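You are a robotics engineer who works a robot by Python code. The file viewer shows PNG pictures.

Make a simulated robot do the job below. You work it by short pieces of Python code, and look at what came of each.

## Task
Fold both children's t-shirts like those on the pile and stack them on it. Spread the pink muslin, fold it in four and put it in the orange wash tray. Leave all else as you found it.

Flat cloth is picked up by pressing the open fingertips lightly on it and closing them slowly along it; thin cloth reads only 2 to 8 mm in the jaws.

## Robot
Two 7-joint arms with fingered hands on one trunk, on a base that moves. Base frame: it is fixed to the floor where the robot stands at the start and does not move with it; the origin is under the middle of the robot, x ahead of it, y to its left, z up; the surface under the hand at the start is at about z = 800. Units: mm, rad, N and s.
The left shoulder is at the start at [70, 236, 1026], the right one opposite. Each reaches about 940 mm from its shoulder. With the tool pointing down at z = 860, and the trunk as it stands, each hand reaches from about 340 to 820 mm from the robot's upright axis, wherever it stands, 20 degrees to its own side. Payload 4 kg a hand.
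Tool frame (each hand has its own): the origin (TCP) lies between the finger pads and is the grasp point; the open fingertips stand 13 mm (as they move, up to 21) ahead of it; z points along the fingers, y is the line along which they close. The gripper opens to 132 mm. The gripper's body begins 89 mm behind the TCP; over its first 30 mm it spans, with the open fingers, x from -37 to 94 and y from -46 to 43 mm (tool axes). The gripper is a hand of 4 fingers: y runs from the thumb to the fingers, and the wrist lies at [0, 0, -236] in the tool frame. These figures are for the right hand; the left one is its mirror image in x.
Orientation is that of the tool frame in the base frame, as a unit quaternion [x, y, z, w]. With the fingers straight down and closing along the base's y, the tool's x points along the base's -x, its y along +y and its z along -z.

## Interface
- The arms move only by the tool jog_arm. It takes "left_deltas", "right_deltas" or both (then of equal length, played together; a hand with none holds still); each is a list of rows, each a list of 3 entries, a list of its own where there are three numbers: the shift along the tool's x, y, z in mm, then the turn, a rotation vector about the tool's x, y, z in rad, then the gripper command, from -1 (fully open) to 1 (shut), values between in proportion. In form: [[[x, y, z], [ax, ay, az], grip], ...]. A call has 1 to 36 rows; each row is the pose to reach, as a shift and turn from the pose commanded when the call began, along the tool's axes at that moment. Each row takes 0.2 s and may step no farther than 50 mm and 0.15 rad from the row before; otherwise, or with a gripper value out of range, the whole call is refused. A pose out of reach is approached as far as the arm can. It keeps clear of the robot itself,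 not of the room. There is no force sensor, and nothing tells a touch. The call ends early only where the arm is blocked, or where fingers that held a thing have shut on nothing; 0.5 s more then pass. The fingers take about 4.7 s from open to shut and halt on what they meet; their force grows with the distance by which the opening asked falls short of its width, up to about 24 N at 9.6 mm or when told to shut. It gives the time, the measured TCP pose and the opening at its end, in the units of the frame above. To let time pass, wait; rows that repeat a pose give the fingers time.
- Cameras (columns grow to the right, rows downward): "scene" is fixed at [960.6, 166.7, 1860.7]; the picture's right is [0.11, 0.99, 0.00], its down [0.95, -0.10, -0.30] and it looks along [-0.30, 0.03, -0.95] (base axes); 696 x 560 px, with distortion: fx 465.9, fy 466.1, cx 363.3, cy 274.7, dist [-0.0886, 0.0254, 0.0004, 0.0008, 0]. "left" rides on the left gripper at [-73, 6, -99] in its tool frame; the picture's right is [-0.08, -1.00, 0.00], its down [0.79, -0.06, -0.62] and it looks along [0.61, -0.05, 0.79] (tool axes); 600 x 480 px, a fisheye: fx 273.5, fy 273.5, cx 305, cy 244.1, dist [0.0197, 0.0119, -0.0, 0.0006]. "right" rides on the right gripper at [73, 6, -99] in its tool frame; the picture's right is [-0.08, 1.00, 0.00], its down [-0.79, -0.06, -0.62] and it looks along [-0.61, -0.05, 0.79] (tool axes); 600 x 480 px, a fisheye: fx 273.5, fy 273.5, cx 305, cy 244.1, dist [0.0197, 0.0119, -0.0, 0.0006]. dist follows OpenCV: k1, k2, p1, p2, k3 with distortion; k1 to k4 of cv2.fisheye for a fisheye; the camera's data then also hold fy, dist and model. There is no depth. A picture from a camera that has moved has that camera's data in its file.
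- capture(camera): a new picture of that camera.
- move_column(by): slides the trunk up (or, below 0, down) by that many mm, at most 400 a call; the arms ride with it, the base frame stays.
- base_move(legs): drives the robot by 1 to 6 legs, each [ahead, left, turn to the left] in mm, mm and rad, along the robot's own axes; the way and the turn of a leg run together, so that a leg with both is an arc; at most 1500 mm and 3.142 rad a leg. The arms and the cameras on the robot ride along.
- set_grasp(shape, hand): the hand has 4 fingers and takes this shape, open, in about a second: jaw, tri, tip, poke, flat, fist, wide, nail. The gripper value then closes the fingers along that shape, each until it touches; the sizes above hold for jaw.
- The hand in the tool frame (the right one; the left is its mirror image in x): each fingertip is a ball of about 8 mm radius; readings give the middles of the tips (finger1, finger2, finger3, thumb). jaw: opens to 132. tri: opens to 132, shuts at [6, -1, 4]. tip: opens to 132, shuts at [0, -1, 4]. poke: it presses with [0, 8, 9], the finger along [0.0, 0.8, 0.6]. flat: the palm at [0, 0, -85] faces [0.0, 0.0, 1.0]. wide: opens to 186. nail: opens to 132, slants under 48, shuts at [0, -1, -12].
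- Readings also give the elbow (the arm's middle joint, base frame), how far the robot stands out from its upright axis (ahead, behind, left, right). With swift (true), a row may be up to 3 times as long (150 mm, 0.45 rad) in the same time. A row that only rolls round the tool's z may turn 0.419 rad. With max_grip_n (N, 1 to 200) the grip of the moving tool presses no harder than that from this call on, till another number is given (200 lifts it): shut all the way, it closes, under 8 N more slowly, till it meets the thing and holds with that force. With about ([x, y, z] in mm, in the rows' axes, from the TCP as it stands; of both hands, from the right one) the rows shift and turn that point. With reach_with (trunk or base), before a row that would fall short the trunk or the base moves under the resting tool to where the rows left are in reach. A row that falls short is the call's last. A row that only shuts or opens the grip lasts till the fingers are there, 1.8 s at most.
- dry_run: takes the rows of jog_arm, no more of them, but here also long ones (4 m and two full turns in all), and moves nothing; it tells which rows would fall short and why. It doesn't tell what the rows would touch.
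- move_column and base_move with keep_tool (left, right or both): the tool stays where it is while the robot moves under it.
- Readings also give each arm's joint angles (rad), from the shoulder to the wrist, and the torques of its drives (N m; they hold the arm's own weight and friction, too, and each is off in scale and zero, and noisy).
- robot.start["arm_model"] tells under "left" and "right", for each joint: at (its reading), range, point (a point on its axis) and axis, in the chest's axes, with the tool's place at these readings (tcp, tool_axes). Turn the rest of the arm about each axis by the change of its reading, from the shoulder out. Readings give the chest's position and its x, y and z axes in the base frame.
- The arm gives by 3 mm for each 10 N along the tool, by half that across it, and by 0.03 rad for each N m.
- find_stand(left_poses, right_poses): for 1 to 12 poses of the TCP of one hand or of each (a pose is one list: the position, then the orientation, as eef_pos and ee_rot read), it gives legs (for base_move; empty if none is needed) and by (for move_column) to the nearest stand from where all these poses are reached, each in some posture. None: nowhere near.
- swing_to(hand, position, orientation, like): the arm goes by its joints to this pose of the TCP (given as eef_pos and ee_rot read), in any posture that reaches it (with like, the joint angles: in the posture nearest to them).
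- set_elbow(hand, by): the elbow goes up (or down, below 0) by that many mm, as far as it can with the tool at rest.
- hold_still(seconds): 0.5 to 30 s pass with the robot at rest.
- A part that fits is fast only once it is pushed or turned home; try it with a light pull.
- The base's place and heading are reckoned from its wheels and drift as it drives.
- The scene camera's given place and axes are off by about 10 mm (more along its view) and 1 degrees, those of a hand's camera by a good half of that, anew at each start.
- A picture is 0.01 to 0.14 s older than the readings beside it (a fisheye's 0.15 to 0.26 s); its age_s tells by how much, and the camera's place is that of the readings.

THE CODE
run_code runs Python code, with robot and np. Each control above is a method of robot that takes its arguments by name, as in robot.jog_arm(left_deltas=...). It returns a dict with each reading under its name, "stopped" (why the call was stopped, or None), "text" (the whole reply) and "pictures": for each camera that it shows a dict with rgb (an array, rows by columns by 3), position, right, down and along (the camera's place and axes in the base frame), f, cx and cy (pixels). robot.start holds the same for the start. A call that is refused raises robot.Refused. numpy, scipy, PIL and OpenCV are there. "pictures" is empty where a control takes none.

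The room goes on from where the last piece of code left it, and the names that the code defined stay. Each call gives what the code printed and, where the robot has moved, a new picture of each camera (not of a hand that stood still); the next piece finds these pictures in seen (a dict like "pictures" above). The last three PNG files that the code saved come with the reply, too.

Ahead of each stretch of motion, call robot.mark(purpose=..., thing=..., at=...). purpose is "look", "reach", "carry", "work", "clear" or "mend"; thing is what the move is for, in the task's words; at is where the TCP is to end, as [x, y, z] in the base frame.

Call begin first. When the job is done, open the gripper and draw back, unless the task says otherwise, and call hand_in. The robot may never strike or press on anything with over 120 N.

Request:
begin()

```text
The code runs in /workdir/runs/start0.
time_s: 0.0
left_eef_pos: [426.8, 236.8, 1024.0]
left_ee_rot: [-0.002, 1.0, -0.002, -0.001]
left_grip_width: 131.7
left_shape: jaw
left_fingertips: [[-22.2, 73.4, 5.1], [0.0, 73.7, 4.6], [23.1, 73.7, 5.4], [0.1, -75.6, 3.7]]
left_joint angles: [-0.291, 2.55, 0.827, 1.934, -1.4, 0.951, -2.112]
left_joint torques: [10.83, 3.99, 6.67, -7.51, 0.01, 0.12, -0.11]
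left_elbow: [177.1, 410.1, 1309.0]
right_eef_pos: [464.0, -135.0, 1043.4]
right_ee_rot: [0.0, 1.0, 0.002, 0.003]
right_grip_width: 132.0
right_shape: jaw
right_fingertips: [[22.7, 74.0, 5.0], [0.0, 73.7, 4.8], [-22.9, 73.6, 5.3], [-0.2, -74.9, 4.6]]
right_joint angles: [2.756, 0.333, -2.231, 1.733, -1.285, 1.04, 1.171]
right_joint torques: [13.3, -0.21, 4.37, -6.57, 0.04, 0.11, -0.02]
right_elbow: [215.0, -326.0, 1330.9]
trunk travel left (down, up): [-506.0, 434.0]
robot x, y, heading: [-2.9, 0.5, 0.001]
stands out: [530.0, 290.0, 490.0, 400.0]
chest position: [2.6, 0.7, 1026.2]
chest axes: [[1.0, 0.0, -0.0027], [0.0, 1.0, -0.0005], [0.0027, 0.0005, 1.0]]
at 0 s; pictures: scene, right, left
```

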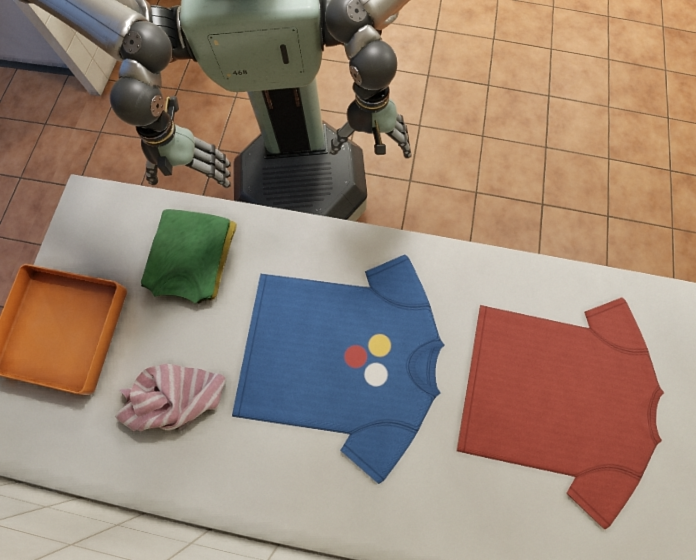

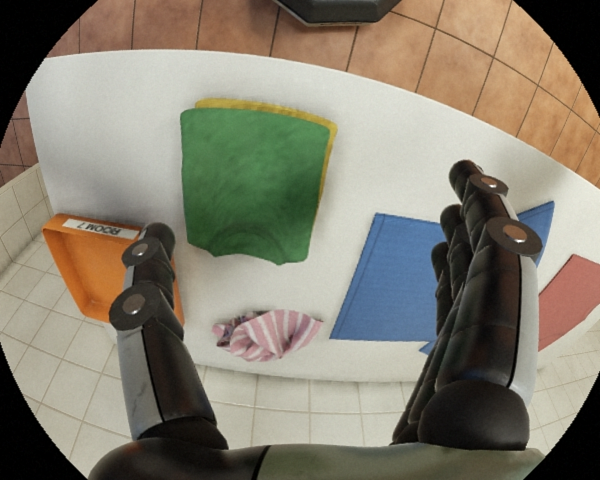

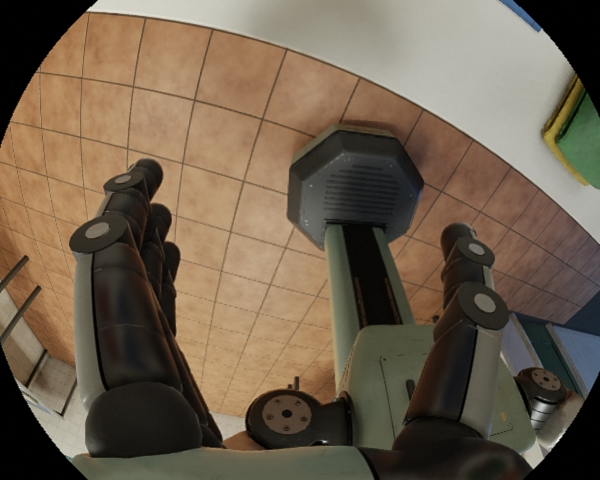

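```python
import cv2, json, os
from PIL import Image
S=robot.start
print(S.keys())
for k,v in S['pictures'].items():
    print(k,{a:b for a,b in v.items() if a!='rgb'})
print(json.dumps(S['arm_model'],default=str))
print(S['text'])
print(os.listdir('.'))
def up(img,box=None,s=3,name='a.png'):
    if box: img=img[box[1]:box[3],box[0]:box[2]]
    im=cv2.resize(img,None,fx=s,fy=s,interpolation=cv2.INTER_CUBIC)
    Image.fromarray(im).save(name)
P0=S['pictures']
up(P0['scene']['rgb'],None,2,'a.png')
up(P0['right']['rgb'],(150,70,370,380),4,'b.png')
up(P0['scene']['rgb'],(0,180,260,460),4,'c.png')
```

```text
dict_keys(['stopped', 'text', 'time_s', 'left_eef_pos', 'left_ee_rot', 'left_grip_width', 'left_shape', 'left_fingertips', 'left_joint angles', 'left_joint torques', 'left_elbow', 'right_eef_pos', 'right_ee_rot', 'right_grip_width', 'right_shape', 'right_fingertips', 'right_joint angles', 'right_joint torques', 'right_elbow', 'trunk travel left (down, up)', 'robot x, y, heading', 'stands out', 'chest position', 'chest axes', 'pictures', 'arm_model'])
scene {'position': array([ 960.6,  166.7, 1860.7]), 'right': array([0.1062, 0.9943, 0.    ]), 'down': array([ 0.9489, -0.1014, -0.299 ]), 'along': array([-0.2973,  0.0318, -0.9543]), 'f': 465.9, 'cx': 363.3, 'cy': 274.7, 'fy': 466.1, 'dist': array([-0.0886,  0.0254,  0.0004,  0.0008,  0.    ]), 'model': 'radial', 'age_s': 0.039}
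right {'position': array([ 390.5, -128.6, 1141.8]), 'right': array([0.0769, 0.997 , 0.0049]), 'down': array([ 0.7802, -0.0632,  0.6224]), 'along': array([ 0.6209, -0.044 , -0.7827]), 'f': 273.5, 'cx': 305.0, 'cy': 244.1, 'fy': 273.5, 'dist': array([ 0.0197,  0.0119, -0.    ,  0.0006]), 'model': 'fisheye', 'age_s': 0.168}
left {'position': array([ 500.4,  243.3, 1122. ]), 'right': array([ 0.0839, -0.9965,  0.004 ]), 'down': array([-0.7853, -0.0637,  0.6158]), 'along': array([-0.6133, -0.0548, -0.7879]), 'f': 273.5, 'cx': 305.0, 'cy': 244.1, 'fy': 273.5, 'dist': array([ 0.0197,  0.0119, -0.    ,  0.0006]), 'model': 'fisheye', 'age_s': 0.224}
{"left": {"at": [-0.29095, 2.5508, 0.82746, 1.93295, -1.39923, 0.95208, -2.11237], "range": [[-1.15192, 2.96706], [-0.40143, 2.56563], [-2.56563, 2.56563], [0.03491, 2.51327], [-1.46608, 1.46608], [-2.00713, 2.00713], [-3.00197, 3.00197]], "point": [[67.2, 161.8, 0.5], [67.2, 235.0, 0.6], [91.8, 293.1, 83.6], [173.3, 409.2, 283.5], [365.8, 203.3, 282.6], [420.6, 236.5, 237.2], [420.8, 236.3, 182.2]], "axis": [[0.0, -1.0, -0.0005], [0.9587, 0.0001, -0.2843], [-0.2361, -0.5567, -0.7965], [0.5986, 0.5623, -0.5705], [-0.492, -0.3039, -0.8158], [-0.5206, 0.8538, -0.004], [-0.0039, 0.0023, 1.0]], "slides": [false, false, false, false, false, false, false], "tcp": [421.5, 235.9, 0.9], "tool_axes": [[-1.0, -0.0061, -0.0039], [-0.0061, 1.0, -0.0023], [0.0039, -0.0023, -1.0]]}, "right": {"at": [2.75535, 0.33301, -2.23018, 1.73346, -1.28509, 1.04109, 1.17112], "range": [[-1.15192, 2.96706], [-0.40143, 2.56563], [-2.56563, 2.56563], [0.03491, 2.51327], [-1.46608, 1.46608], [-2.00713, 2.00713], [-3.00197, 3.00197]], "point": [[67.2, -162.7, 0.4], [67.2, -236.0, 0.4], [104.1, -270.1, 91.7], [210.9, -326.2, 305.1], [393.0, -111.2, 295.5], [455.8, -137.3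, 256.3], [456.4, -137.0, 201.3]], "axis": [[0.0, -1.0, -0.0005], [0.9274, 0.0002, -0.3741], [0.3536, -0.3273, 0.8763], [-0.658, 0.5787, 0.4817], [0.4566, -0.202, 0.8664], [0.389, 0.9212, 0.0098], [0.0103, 0.0063, -0.9999]], "slides": [false, false, false, false, false, false, false], "tcp": [458.2, -135.8, 20.0], "tool_axes": [[-0.9999, 0.0, -0.0103], [-0.0001, 1.0, 0.0063], [0.0103, 0.0063, -0.9999]]}}
time_s: 0.0
left_eef_pos: [426.8, 236.8, 1024.0]
left_ee_rot: [-0.002, 1.0, -0.002, -0.001]
left_grip_width: 131.7
left_shape: jaw
left_fingertips: [[-22.2, 73.4, 5.1], [0.0, 73.7, 4.6], [23.1, 73.7, 5.4], [0.1, -75.6, 3.7]]
left_joint angles: [-0.291, 2.55, 0.827, 1.934, -1.4, 0.951, -2.112]
left_joint torques: [10.83, 3.99, 6.67, -7.51, 0.01, 0.12, -0.11]
left_elbow: [177.1, 410.1, 1309.0]
right_eef_pos: [464.0, -135.0, 1043.4]
right_ee_rot: [0.0, 1.0, 0.002, 0.003]
right_grip_width: 132.0
right_shape: jaw
right_fingertips: [[22.7, 74.0, 5.0], [0.0, 73.7, 4.8], [-22.9, 73.6, 5.3], [-0.2, -74.9, 4.6]]
right_joint angles: [2.756, 0.333, -2.231, 1.733, -1.285, 1.04, 1.171]
right_joint torques: [13.3, -0.21, 4.37, -6.57, 0.04, 0.11, -0.02]
right_elbow: [215.0, -326.0, 1330.9]
trunk travel left (down, up): [-506.0, 434.0]
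robot x, y, heading: [-2.9, 0.5, 0.001]
stands out: [530.0, 290.0, 490.0, 400.0]
chest position: [2.6, 0.7, 1026.2]
chest axes: [[1.0, 0.0, -0.0027], [0.0, 1.0, -0.0005], [0.0027, 0.0005, 1.0]]
['now.json', '.link', '.new', '.mark', '.shown', 'printed.txt', 'pics']
at 0 s; pictures: a.png, b.png, c.png
```

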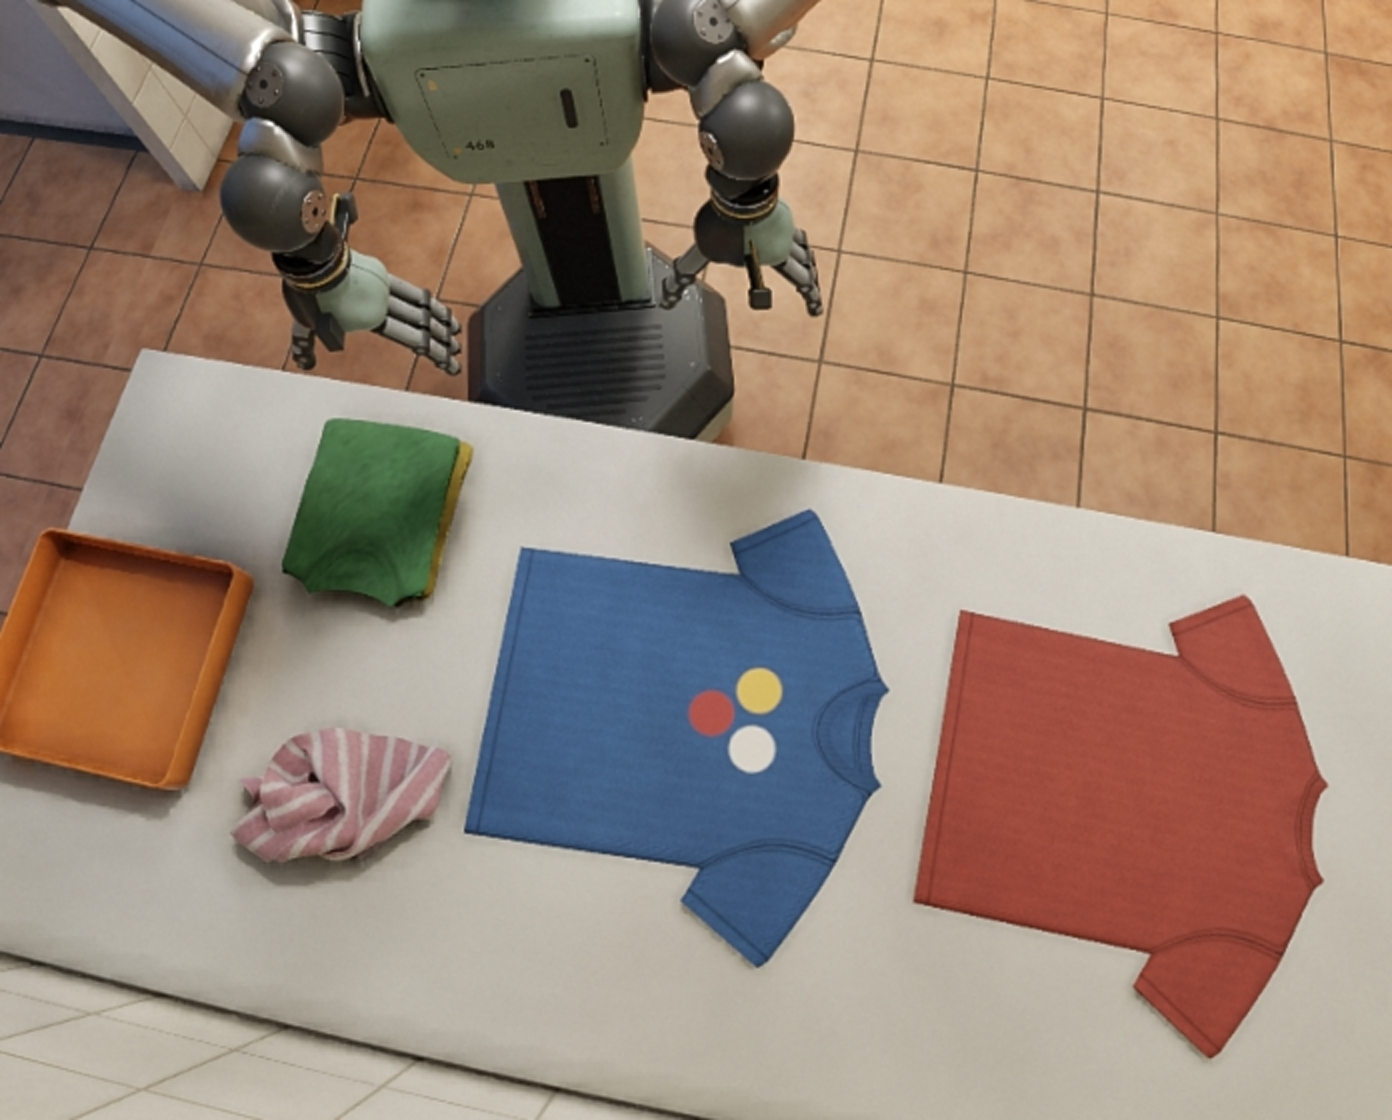

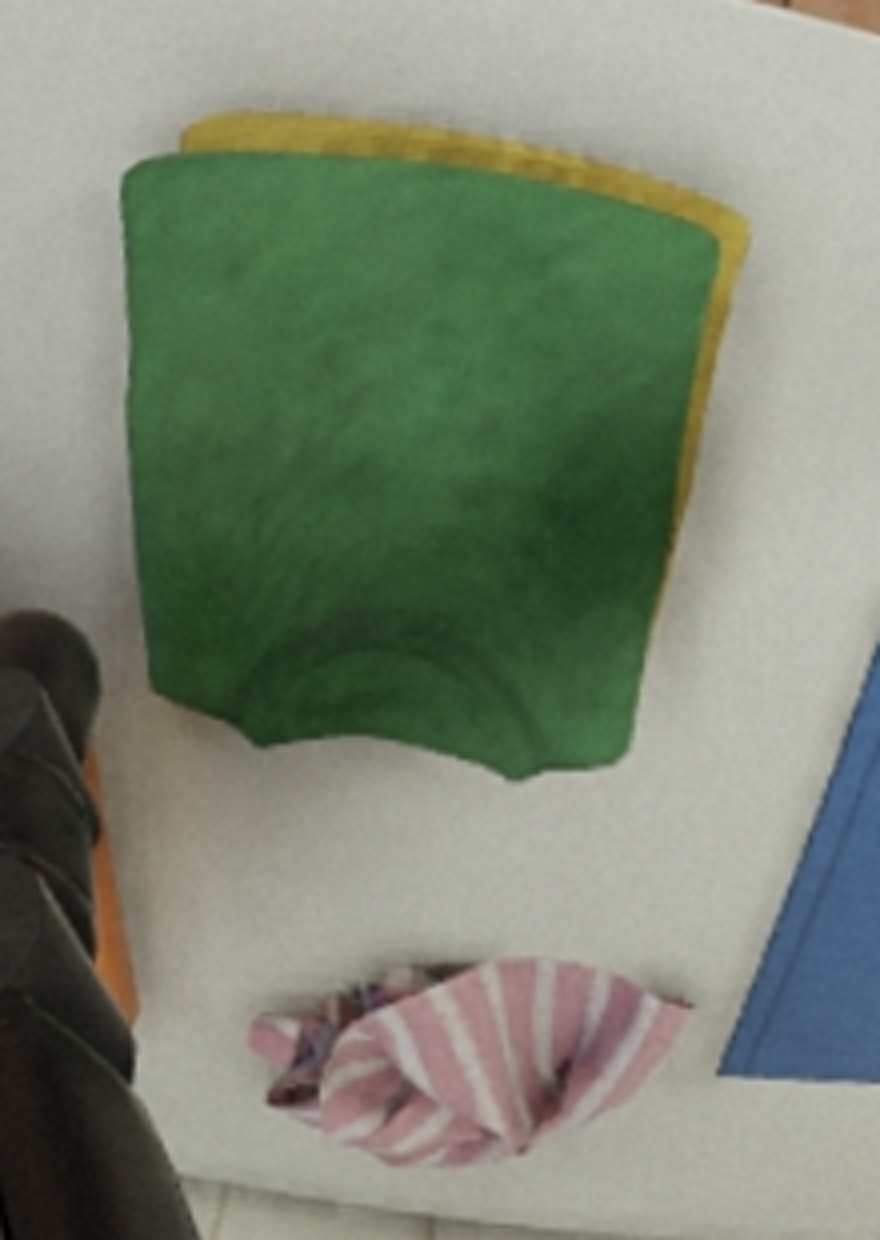

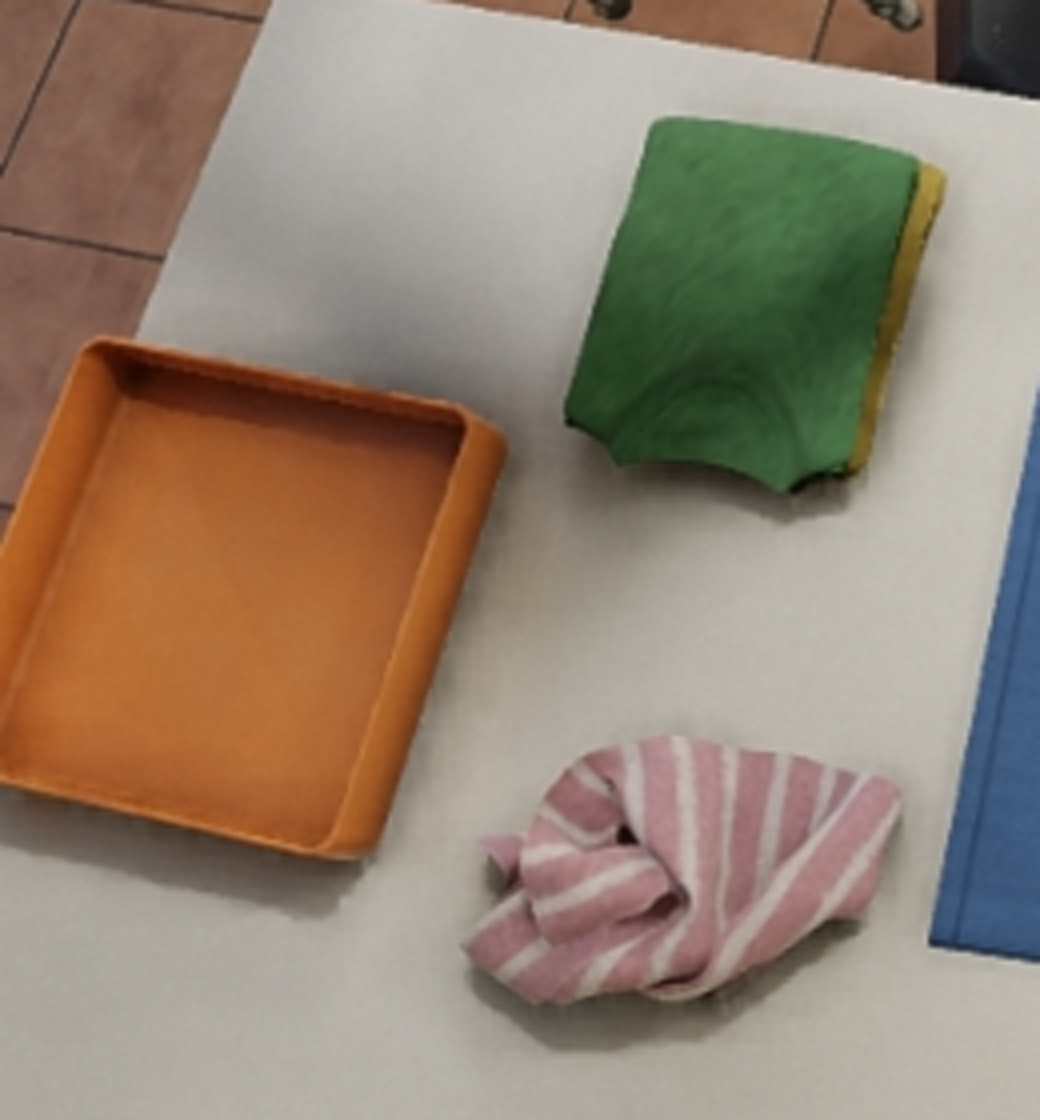

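```python
from scipy.spatial.transform import Rotation as Rot
def camR(c): 
    return np.array([c['right'],c['down'],c['along']],float)
def proj(c,P):
    P=np.atleast_2d(np.array(P,float)); q=(P-np.array(c['position']))@camR(c).T
    d=c['dist']
    if c['model']=='fisheye':
        r=np.hypot(q[:,0],q[:,1])+1e-12; th=np.arctan2(r,q[:,2])
        td=th*(1+d[0]*th**2+d[1]*th**4+d[2]*th**6+d[3]*th**8)
        x=q[:,0]/r*td; y=q[:,1]/r*td
    else:
        a=q[:,0]/q[:,2]; b=q[:,1]/q[:,2]; r2=a*a+b*b
        k=1+d[0]*r2+d[1]*r2**2+d[4]*r2**3
        x=a*k+2*d[2]*a*b+d[3]*(r2+2*a*a); y=b*k+d[2]*(r2+2*b*b)+2*d[3]*a*b
    return np.stack([x*c['f']+c['cx'],y*c['fy']+c['cy']],1)
def ray(c,uv):
    uv=np.atleast_2d(np.array(uv,float)); K=np.array([[c['f'],0,c['cx']],[0,c['fy'],c['cy']],[0,0,1]])
    if c['model']=='fisheye':
        x=(uv[:,0]-c['cx'])/c['f']; y=(uv[:,1]-c['cy'])/c['fy']; td=np.hypot(x,y)+1e-12; th=td.copy(); d=c['dist']
        for i in range(30): th=td/(1+d[0]*th**2+d[1]*th**4+d[2]*th**6+d[3]*th**8)
        q=np.stack([x/td*np.sin(th),y/td*np.sin(th),np.cos(th)],1)
    else:
        p=cv2.undistortPointsIter(uv.reshape(-1,1,2),K,np.array(c['dist'],float),None,None,(3,100,1e-9)).reshape(-1,2)
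        q=np.c_[p,np.ones(len(p))]
    q=q@np.linalg.inv(camR(c).T); return q/np.linalg.norm(q,axis=1)[:,None]
def onz(c,uv,z=800):
    r=ray(c,uv); p=np.array(c['position']); return p+r*((z-p[2])/r[:,2])[:,None]
def tri(obs):
    A=np.zeros((3,3)); b=np.zeros(3); L=[]
    for c,uv in obs:
        r=ray(c,uv)[0]; M=np.eye(3)-np.outer(r,r); A+=M; b+=M@np.array(c['position']); L.append((M,np.array(c['position'])))
    p=np.linalg.solve(A,b); return p,[round(float(np.linalg.norm(M@(p-o))),1) for M,o in L]
def ortho(c,xr=(380,1260),yr=(-800,1100),z=800,s=1.0,name=None,grid=100,pts=None):
    # picture: down = +x, right = +y (like the scene camera)
    xs=np.arange(xr[0],xr[1],1/s); ys=np.arange(yr[0],yr[1],1/s)
    Y,X=np.meshgrid(ys,xs); uv=proj(c,np.c_[X.ravel(),Y.ravel(),np.full(X.size,z)])
    im=cv2.remap(c['rgb'],uv[:,0].reshape(X.shape).astype('f4'),uv[:,1].reshape(X.shape).astype('f4'),cv2.INTER_CUBIC)
    raw=im.copy()
    if grid:
        ov=im.copy()
        for x in range(int(np.ceil(xr[0]/grid)*grid),int(xr[1]),grid):
            v=int((x-xr[0])*s); cv2.line(ov,(0,v),(im.shape[1],v),(0,0,0),1); cv2.putText(im,str(x),(2,v-2),0,0.45,(0,0,0),1)
        for y in range(int(np.ceil(yr[0]/grid)*grid),int(yr[1]),grid):
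            u=int((y-yr[0])*s); cv2.line(ov,(u,0),(u,im.shape[0]),(0,0,0),1); cv2.putText(im,str(y),(u+2,12),0,0.45,(0,0,0),1)
        im=cv2.addWeighted(im,0.8,ov,0.2,0)
    if pts is not None:
        for p in pts: cv2.circle(im,(int((p[1]-yr[0])*s),int((p[0]-xr[0])*s)),4,(255,0,255),-1)
    if name: Image.fromarray(im).save(name)
    return raw
ortho(P0['scene'],s=0.9,name='a.png')
ortho(P0['right'],xr=(380,1260),yr=(-800,700),s=0.9,name='b.png')
sc=P0['scene']; rc=P0['right']
for a,b in [((261,274),(376,213)),((233,415.5),(330,338.5)),((406,255),(554,201)),((481,305),(574,254)),((71,175),(27,60))]:
    print(tri([(sc,a),(rc,b)]),onz(sc,a),onz(rc,b))
```

```text
(array([605.16082248, -39.71583054, 808.92294325]), [0.4, 0.4]) [[602.29953923 -41.80410047 800.        ]] [[610.74565403 -36.99584043 800.        ]]
(array([ 923.74711572, -113.54636248,  814.63184646]), [1.5, 1.5]) [[ 923.50478772 -119.06231946  800.        ]] [[ 946.64345991 -111.35775568  800.        ]]
(array([592.13860926, 310.70350446, 809.53381551]), [3.1, 3.1]) [[591.46695436 310.03808545 800.        ]] [[596.21835963 326.59859319 800.        ]]
(array([732.59779011, 468.69682932, 813.74692892]), [5.0, 5.0]) [[733.70257967 469.17575401 800.        ]] [[744.85331582 499.96432558 800.        ]]
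(array([ 274.58325815, -540.22106126,  799.13477261]), [4.5, 4.5]) [[ 270.38049625 -543.41528744  800.        ]] [[ 278.65945481 -533.86959004  800.        ]]
at 0 s; pictures: a.png, b.png
```

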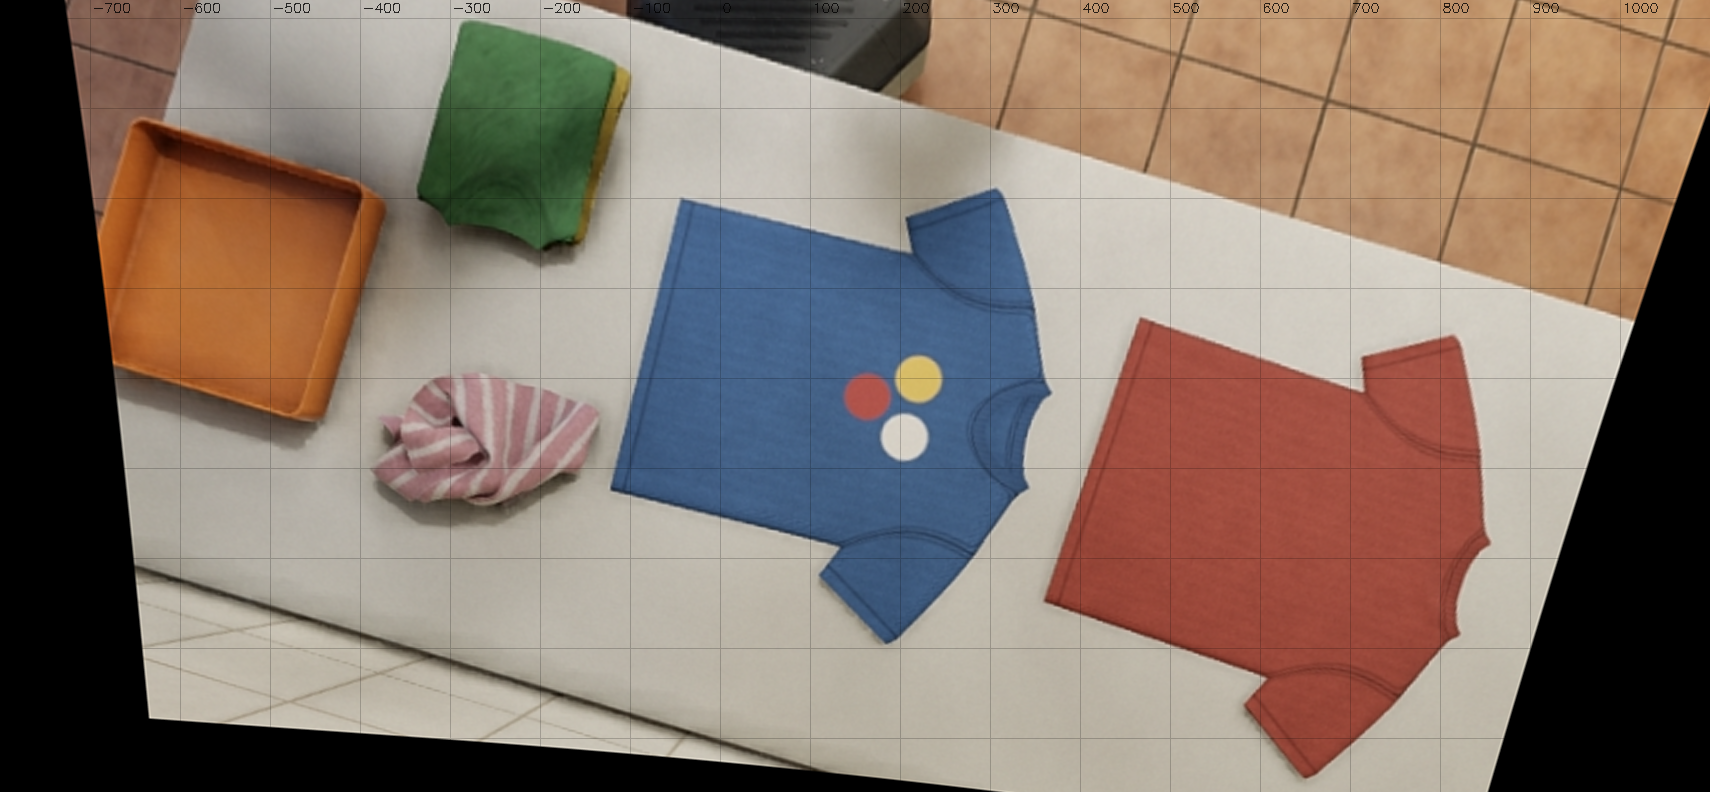

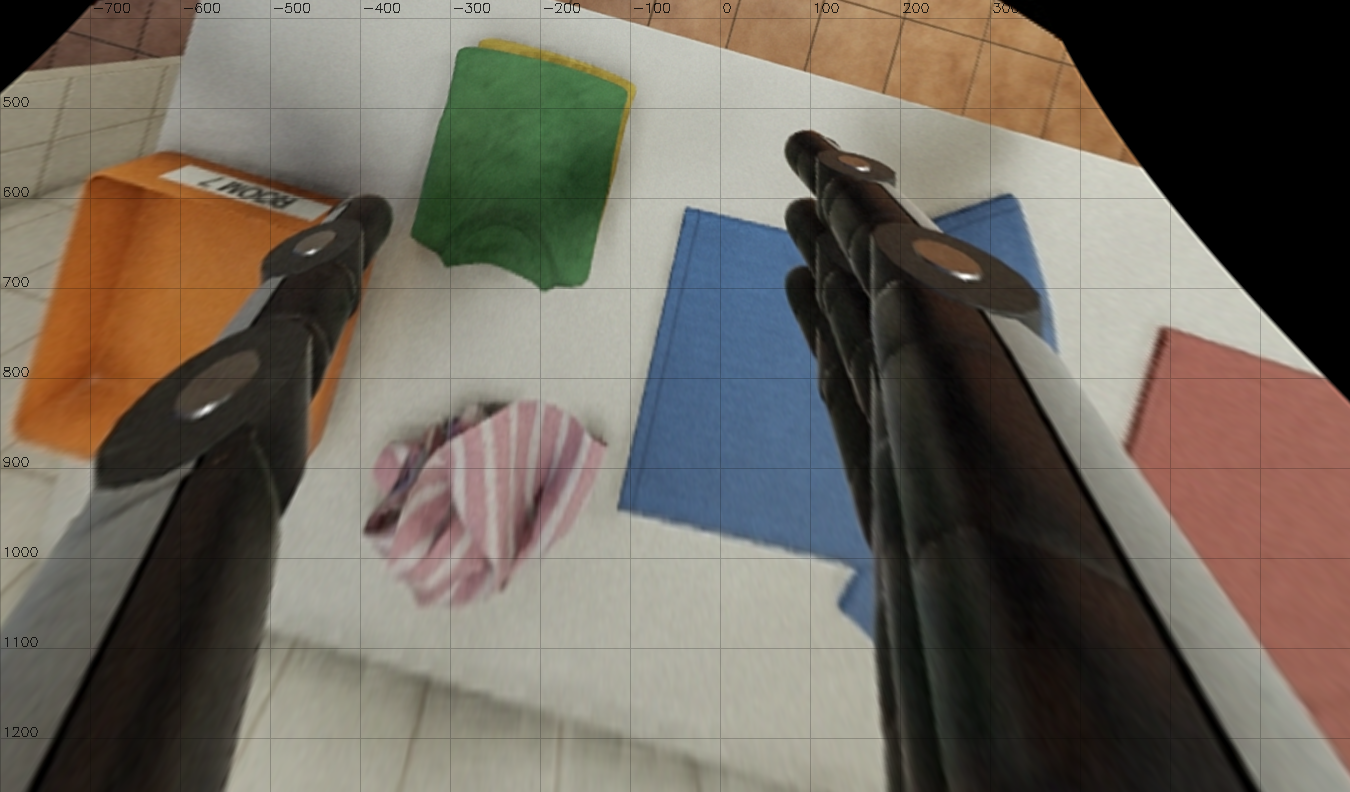

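```python
lc=P0['left']
# table edge in scene
E=onz(sc,[(71,175),(235,200.5),(365,221.5),(540,251.5),(695,282)]);print(E)
pf=np.polyfit(E[:,1],E[:,0],1);print(pf,np.arctan(pf[0]))
E2=onz(rc,[(27,60),(150,50),(300,63),(400,91),(500,135)]);print(E2, np.polyfit(E2[:,1],E2[:,0],1))
E3=onz(lc,[(88,13),(212,29),(360,78),(470,138),(560,213)]);print(E3, np.polyfit(E3[:,1],E3[:,0],1))
def f4(p,o): return (o[0]+p[0]/4-0.375,o[1]+p[1]/4-0.375)
for a,b in [((617,465),(258,747)),((783,491),(520,780)),((567,418),(152,690)),((655,122),(128,165)),((917,160),(718,238)),((945,175),(750,222))]:
    print(tri([(sc,f4(a,(0,180))),(rc,f4(b,(150,70)))]))
up(lc['rgb'],(260,100,460,480),3,'a.png')
up(sc['rgb'],(170,0,430,240),4,'b.png')
up(rc['rgb'],(220,0,460,100),4,'c.png')
```

```text
[[ 270.38049625 -543.41528744  800.        ]
 [ 399.49124786 -100.74976867  800.        ]
 [ 493.30436016  220.83518333  800.        ]
 [ 616.83785131  639.39078302  800.        ]
 [ 735.76807188 1015.00844186  800.        ]]
[2.97651051e-01 4.29870588e+02] 0.2893004050017664
[[ 278.65945481 -533.86959004  800.        ]
 [ 344.28971739 -313.27793683  800.        ]
 [ 395.83627145 -133.09968938  800.        ]
 [ 432.5837997   -13.67865217  800.        ]
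 [ 483.0458868   149.37187557  800.        ]] [2.98047926e-01 4.37226539e+02]
[[ 581.03606595  511.40134294  800.        ]
 [ 535.25873068  345.68130509  800.        ]
 [ 488.11600904  179.63746865  800.        ]
 [ 443.46553876   19.76365213  800.        ]
 [ 360.98415951 -244.66677815  800.        ]] [2.90245495e-01 4.34646856e+02]
(array([ 642.19315874, -284.62213334,  840.3839783 ]), [0.2, 0.2])
(array([ 667.26859478, -187.31940461,  838.96674819]), [0.4, 0.4])
(array([ 610.63828679, -316.38508782,  841.63937654]), [1.2, 1.2])
(array([ 427.13185402, -267.78687718,  842.54233934]), [0.4, 0.4])
(array([ 470.1476974 , -106.46064885,  840.03263849]), [0.1, 0.1])
(array([471.51338302, -95.17982324, 817.8677882 ]), [0.0, 0.0])
at 0 s; pictures: a.png, b.png, c.png
```

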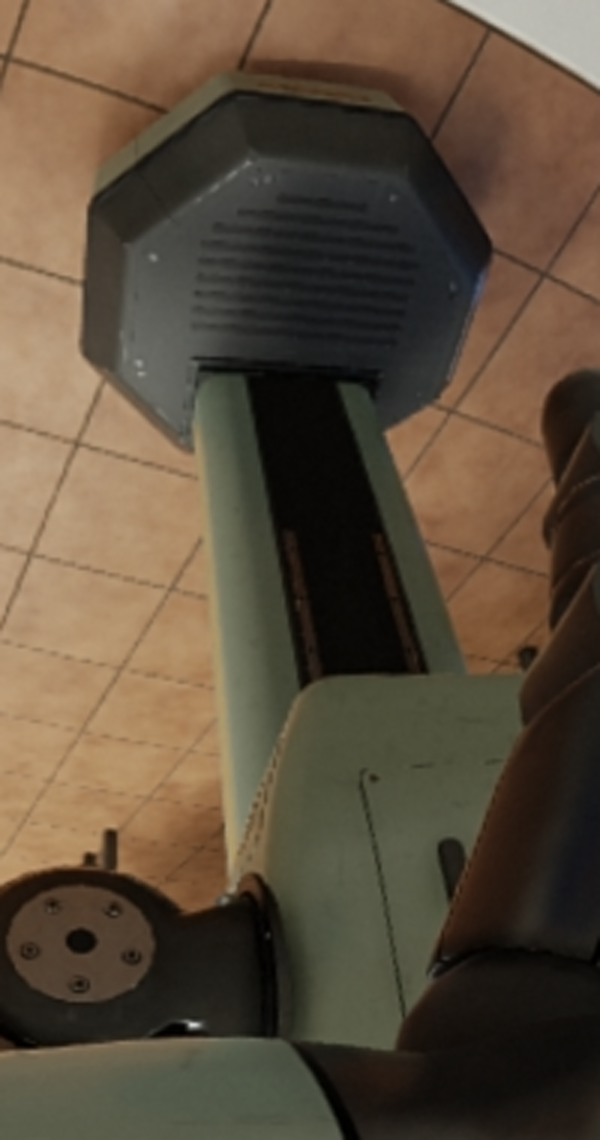

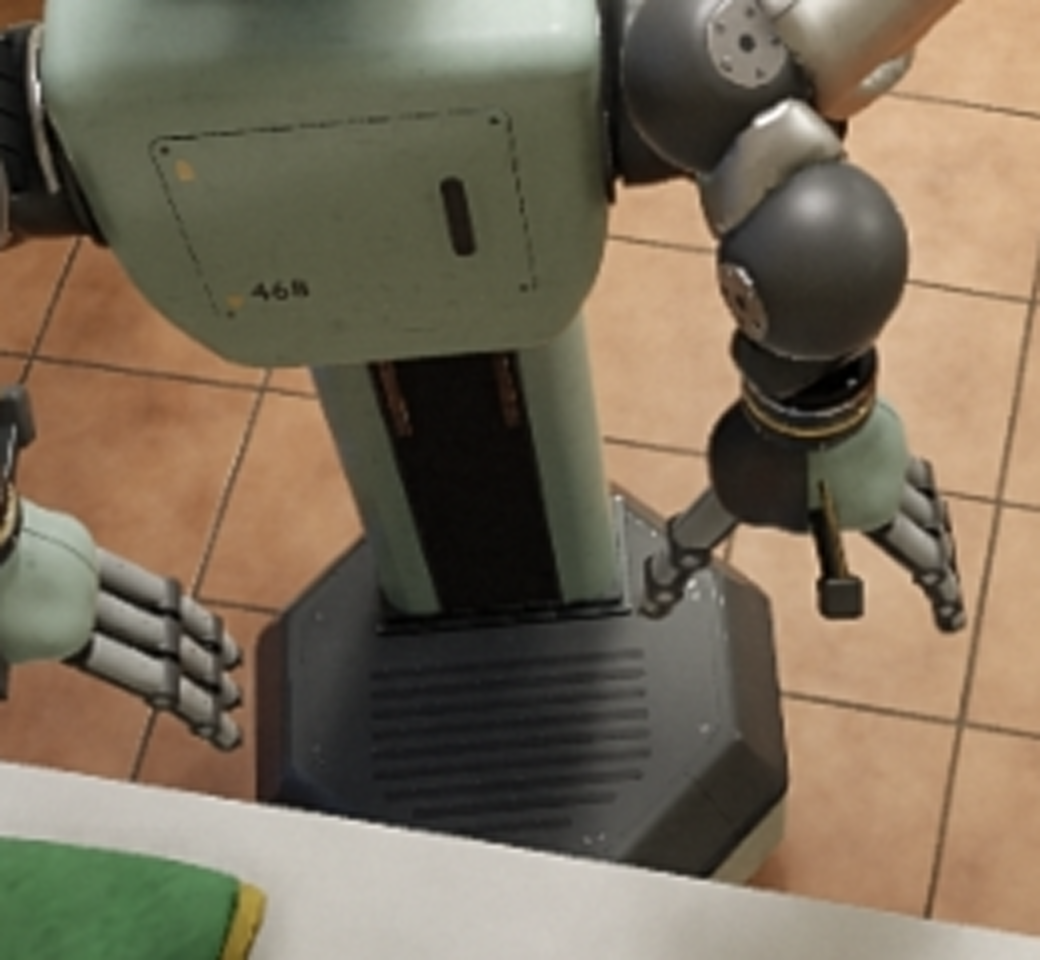

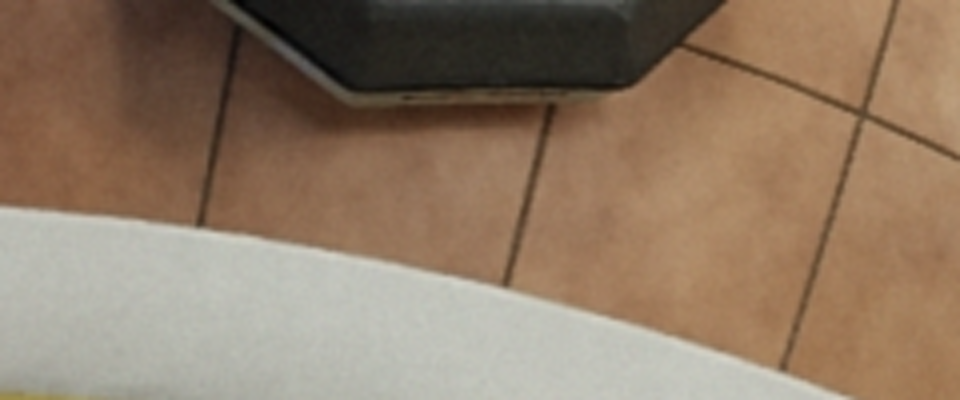

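```python
A0=0.288
RT=np.array([[np.cos(A0),np.sin(A0),0],[-np.sin(A0),np.cos(A0),0],[0,0,1]])  # table->base
def T2B(p): return np.array(p,float)@RT.T
def B2T(p): return np.array(p,float)@RT
def camT(c):
    d=dict(c)
    for k in('position','right','down','along'): d[k]=B2T(c[k])
    return d
scT=camT(sc)
ortho(scT,xr=(400,1100),yr=(50,1150),s=1.5,name='a.png',z=803)
ortho(scT,xr=(400,1150),yr=(-500,200),s=1.5,name='b.png',z=840)
# arm model
AM=S['arm_model']
def fk(h,q,full=False):
    m=AM[h]; R=np.eye(3); t=np.zeros(3); pts=[]; axs=[]
    for i in range(7):
        p=R@np.array(m['point'][i])+t; a=R@np.array(m['axis'][i]); a/=np.linalg.norm(a); pts.append(p); axs.append(a)
        Ri=Rot.from_rotvec(a*(q[i]-m['at'][i])).as_matrix(); R=Ri@R; t=Ri@(t-p)+p
    P=R@np.array(m['tcp'])+t; Rt=R@np.array(m['tool_axes']).T
    return (P,Rt,pts,axs) if full else (P,Rt)
for h in('left','right'):
    P,R,pts,axs=fk(h,np.zeros(7),True); print(h,P.round(0),R.round(2)); print(np.array(pts).round(0)); print(np.array(axs).round(2))
```

```text
left [  70.  235. -942.] [[ 0.  1.  0.]
 [ 1. -0.  0.]
 [ 0.  0. -1.]]
[[  67.  162.    0.]
 [  67.  235.    1.]
 [  67.  235. -104.]
 [ 100.  235. -347.]
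 [  69.  235. -627.]
 [  69.  235. -705.]
 [  69.  235. -760.]]
[[ 0. -1. -0.]
 [ 1. -0.  0.]
 [-0. -0.  1.]
 [-0. -1. -0.]
 [ 1. -0.  0.]
 [-0. -1. -0.]
 [-0. -0.  1.]]
right [  70. -235. -942.] [[ 0.  1.  0.]
 [ 1. -0.  0.]
 [ 0.  0. -1.]]
[[  67. -163.    0.]
 [  67. -236.    0.]
 [  67. -236. -104.]
 [ 100. -236. -347.]
 [  69. -236. -627.]
 [  69. -236. -706.]
 [  69. -236. -761.]]
[[ 0. -1. -0.]
 [-1.  0. -0.]
 [ 0.  0. -1.]
 [ 0. -1. -0.]
 [-1. -0. -0.]
 [-0. -1. -0.]
 [ 0.  0. -1.]]
at 0 s; pictures: a.png, b.png
```

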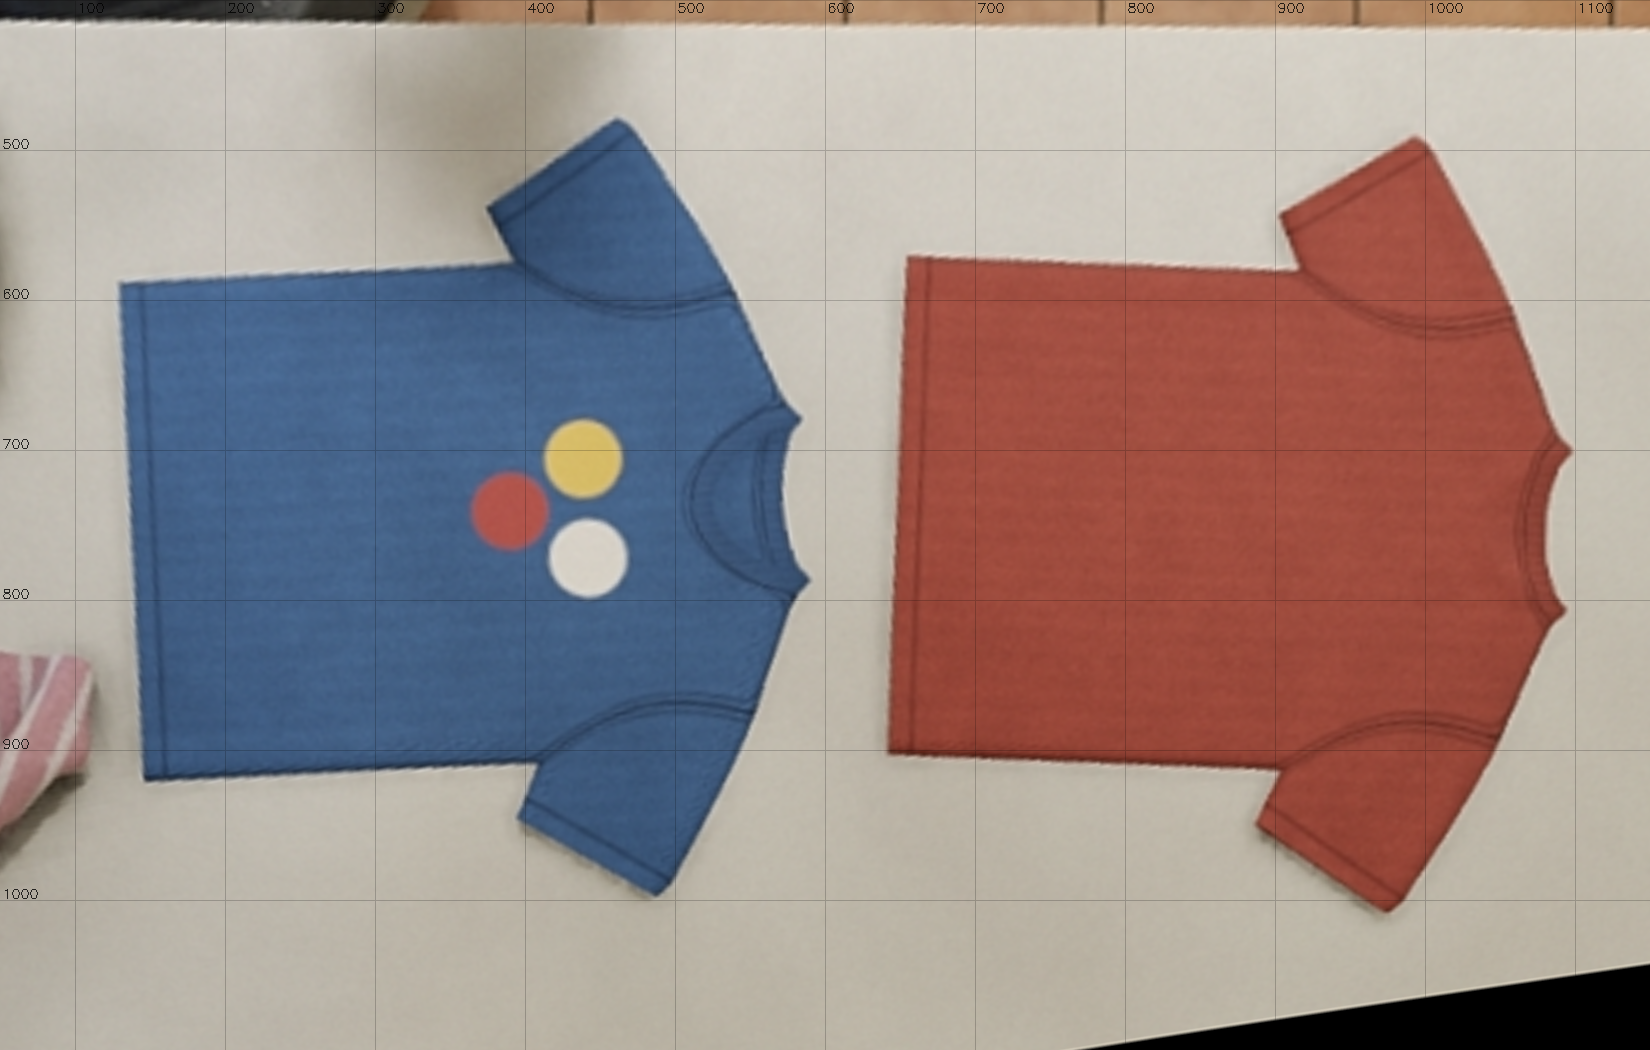

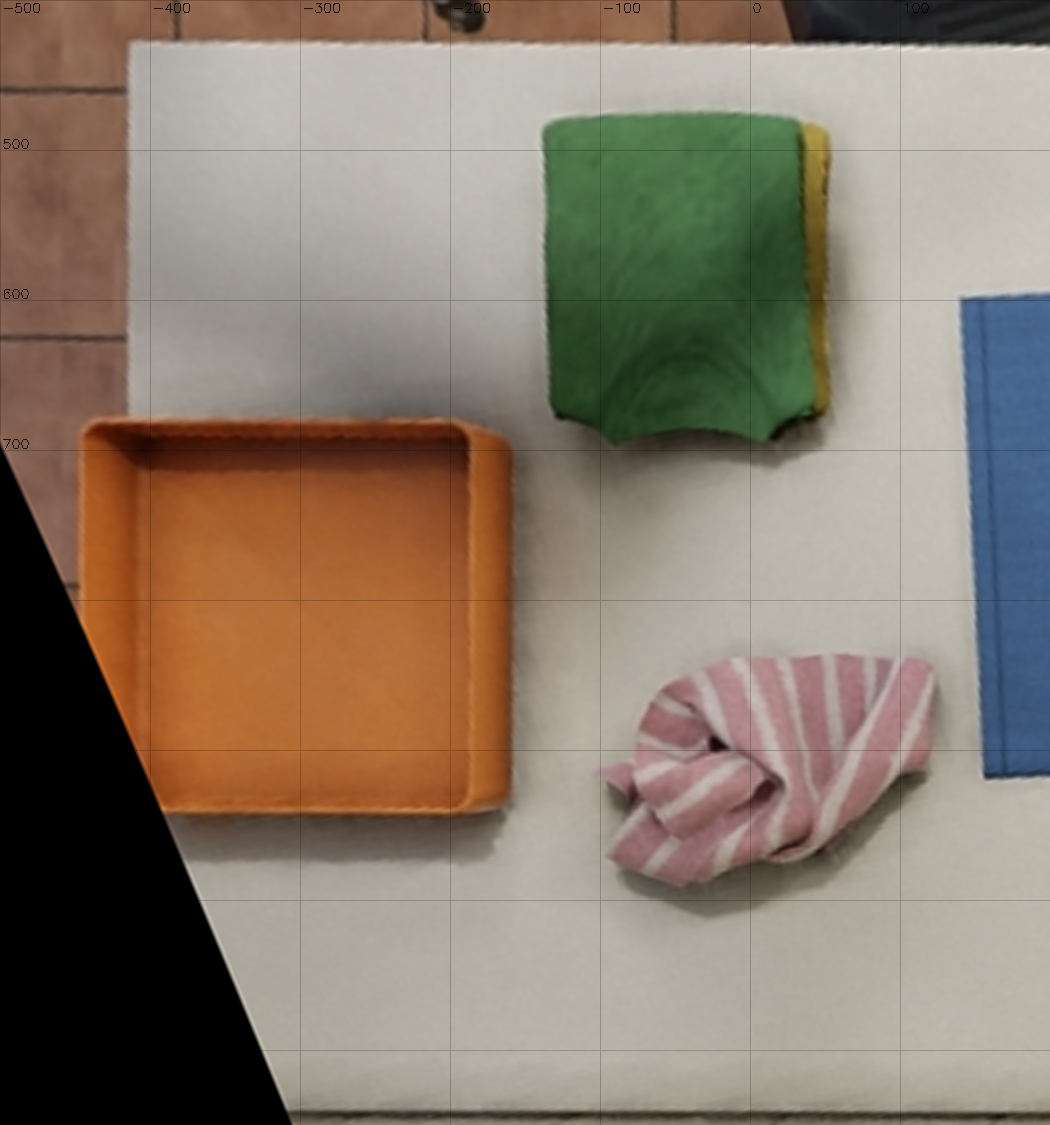

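```python
def fs(p,o,s): return (o[0]+(p[0]+0.5)/s-0.5,o[1]+(p[1]+0.5)/s-0.5)
print('chest screw',tri([(sc,fs((523,288),(170,0),4)),(lc,fs((374,777),(260,100),3))]))
print('chest bottom',tri([(sc,fs((550,335),(170,0),4)),(lc,fs((318,680),(260,100),3))]))
print('base corner',tri([(sc,fs((787,787),(170,0),4)),(lc,fs((92,203),(260,100),3))]))
print('base front',tri([(rc,fs((632,88),(220,0),4)),(lc,fs((237,93),(260,100),3))]))
print('rack',B2T(onz(lc,[(27,258),(38,289)],0)))
from scipy.optimize import least_squares
def ik(h,P,R,q0,w=0.02):
    rg=np.array(AM[h]['range']); lo=rg[:,0]+0.03; hi=rg[:,1]-0.03; q0=np.clip(q0,lo+1e-3,hi-1e-3)
    def f(q):
        p,r=fk(h,q); return np.r_[(p-P),300*Rot.from_matrix(r@R.T).as_rotvec(),w*(q-q0)]
    s=least_squares(f,q0,bounds=(lo,hi)); return s.x,np.linalg.norm(s.fun[:6])
def ori(yaw=0,tilt=0,tdir=0):
    # tool y along the direction 'yaw' (0 = ahead), fingers down; tilt swings the fingertips toward direction tdir
    y=np.array([np.cos(yaw),np.sin(yaw),0]); z=np.array([0,0,-1.]); R=np.c_[np.cross(y,z),y,z]
    ax=np.array([np.sin(tdir),-np.cos(tdir),0]); return Rot.from_rotvec(ax*tilt).as_matrix()@R
qL=np.array(S['left_joint angles']); qR=np.array(S['right_joint angles'])
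for h,q0,sg in(('left',qL,1),('right',qR,-1)):
  for zc in (1026,1150):
    q=q0.copy()
    for x in (450,380,320,280,380,500,600,700,750,780):
        q,e=ik(h,np.array([x,sg*180,813-zc]),ori(0),q); print(h,zc,x,q.round(2),round(e,1),fk(h,q,True)[2][3].round(0))
```

```text
chest screw (array([135.44242055,  94.63066623, 930.59440344]), [5.5, 5.5])
chest bottom (array([102.32855546, 103.92285887, 846.199757  ]), [6.1, 6.1])
base corner (array([154.96291508, 261.93781666, 267.81490146]), [2.6, 2.6])
base front (array([277.27816706, 108.50785517, 209.67965498]), [2.3, 2.3])
rack [[-1357.5619843   2117.51159955     0.        ]
 [-1777.56222672  2150.88604288     0.        ]]
left 1026 450 [-0.81  2.54  1.02  2.3  -1.13  0.31 -2.97] 62.4 [297. 411. 196.]
left 1026 380 [-0.68  2.54  0.92  2.43 -1.01  0.38 -2.97] 24.2 [270. 412. 222.]
left 1026 320 [-1.09  2.38  1.45  2.48 -1.44  0.42 -2.97] 19.1 [311. 451. 124.]
left 1026 280 [-1.1   2.39  1.46  2.48 -1.44  0.48 -2.97] 48.1 [314. 449. 124.]
left 1026 380 [-0.68  2.54  0.92  2.43 -1.01  0.38 -2.97] 24.2 [270. 412. 222.]
left 1026 500 [-0.87  2.54  1.04  2.23 -1.16  0.25 -2.97] 90.9 [306. 411. 184.]
left 1026 600 [-0.91  2.54  1.01  2.08 -1.1   0.17 -2.97] 149.3 [314. 411. 173.]
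left 1026 700 [-0.9   2.54  0.91  1.92 -0.94  0.17 -2.97] 207.8 [314. 412. 172.]
left 1026 750 [-0.9   2.54  0.84  1.83 -0.82  0.2  -2.97] 236.8 [313. 414. 171.]
left 1026 780 [-0.9   2.54  0.78  1.76 -0.73  0.25 -2.97] 253.9 [313. 415. 170.]
left 1150 450 [-1.12  2.54  0.99  2.29 -1.13 -0.02 -2.97] 69.3 [345. 411. 116.]
left 1150 380 [-1.12  2.54  0.97  2.39 -1.11 -0.02 -2.97] 30.7 [345. 412. 116.]
left 1150 320 [-1.09  2.54  0.9   2.48 -1.04 -0.03 -2.97] 7.6 [342. 413. 122.]
left 1150 280 [-1.12  2.54  0.9   2.48 -1.04 -0.   -2.97] 34.7 [345. 413. 114.]
left 1150 380 [-1.12  2.54  0.97  2.39 -1.11 -0.02 -2.97] 30.7 [345. 412. 116.]
left 1150 500 [-1.12  2.54  0.99  2.22 -1.12 -0.03 -2.97] 98.1 [345. 411. 116.]
left 1150 600 [-1.12  2.54  0.97  2.07 -1.07 -0.05 -2.97] 157.0 [345. 412. 116.]
left 1150 700 [-1.12  2.54  0.93  1.91 -0.95 -0.04 -2.97] 216.8 [345. 412. 114.]
left 1150 750 [-1.12  2.54  0.89  1.82 -0.85 -0.   -2.97] 246.6 [345. 413. 113.]
left 1150 780 [-1.11  2.54  0.84  1.76 -0.76  0.05 -2.97] 264.2 [344. 414. 116.]
right 1026 450 [ 2.27  0.63 -2.14  2.11 -1.18  0.41  2.97] 0.0 [ 305. -418.  179.]
right 1026 380 [ 2.06  0.82 -1.79  2.28 -1.44  0.38  2.97] 27.0 [ 300. -469.  116.]
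right 1026 320 [ 2.07  0.95 -1.75  2.44 -1.44  0.43  2.97] 55.2 [ 269. -501.  103.]
right 1026 280 [ 2.08  0.99 -1.75  2.48 -1.44  0.48  2.97] 74.7 [ 259. -510.  101.]
right 1026 380 [ 2.06  0.82 -1.79  2.28 -1.44  0.38  2.97] 27.0 [ 300. -469.  116.]
right 1026 500 [ 2.03  0.63 -1.88  1.88 -1.43  0.34  2.79] 0.0 [ 339. -416.  124.]
right 1026 600 [ 2.    0.43 -1.99  1.41 -1.4   0.42  2.5 ] 0.0 [ 371. -354.  125.]
right 1026 700 [ 1.96  0.04 -2.47  0.77 -1.21  0.89  2.28] 0.0 [ 398. -231.  110.]
right 1026 750 [ 1.85 -0.04 -2.54  0.5  -1.22  0.97  2.18] 25.5 [ 407. -203.   73.]
right 1026 780 [ 1.84 -0.04 -2.54  0.47 -1.16  0.95  2.21] 45.1 [ 408. -204.   68.]
right 1150 450 [ 2.02  0.58 -2.25  2.08 -1.03  0.14  2.97] 0.0 [ 349. -407.  115.]
right 1150 380 [ 1.61  0.82 -1.72  2.25 -1.44 -0.03  2.97] 17.3 [ 327. -468.    7.]
right 1150 320 [ 1.53  0.95 -1.66  2.42 -1.44 -0.06  2.97] 41.6 [ 295. -500.  -12.]
right 1150 280 [ 1.46  1.   -1.63  2.48 -1.44 -0.07  2.97] 57.1 [ 281. -511.  -24.]
right 1150 380 [ 1.61  0.82 -1.72  2.25 -1.44 -0.03  2.97] 17.3 [ 327. -468.    7.]
right 1150 500 [ 1.64  0.65 -1.75  1.83 -1.43  0.02  2.74] 0.0 [ 361. -423.   16.]
right 1150 600 [ 1.66  0.47 -1.81  1.36 -1.39  0.12  2.46] 0.0 [ 390. -365.   23.]
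right 1150 700 [ 1.68  0.08 -2.22  0.64 -1.25  0.58  2.19] 0.0 [ 415. -239.   22.]
right 1150 750 [ 1.64 -0.05 -2.54  0.41 -1.06  0.88  2.26] 19.7 [ 414. -199.   -2.]
right 1150 780 [ 1.63 -0.05 -2.54  0.38 -1.01  0.86  2.29] 40.2 [ 414. -201.   -5.]
at 0 s; pictures: none, as the robot has not moved
```

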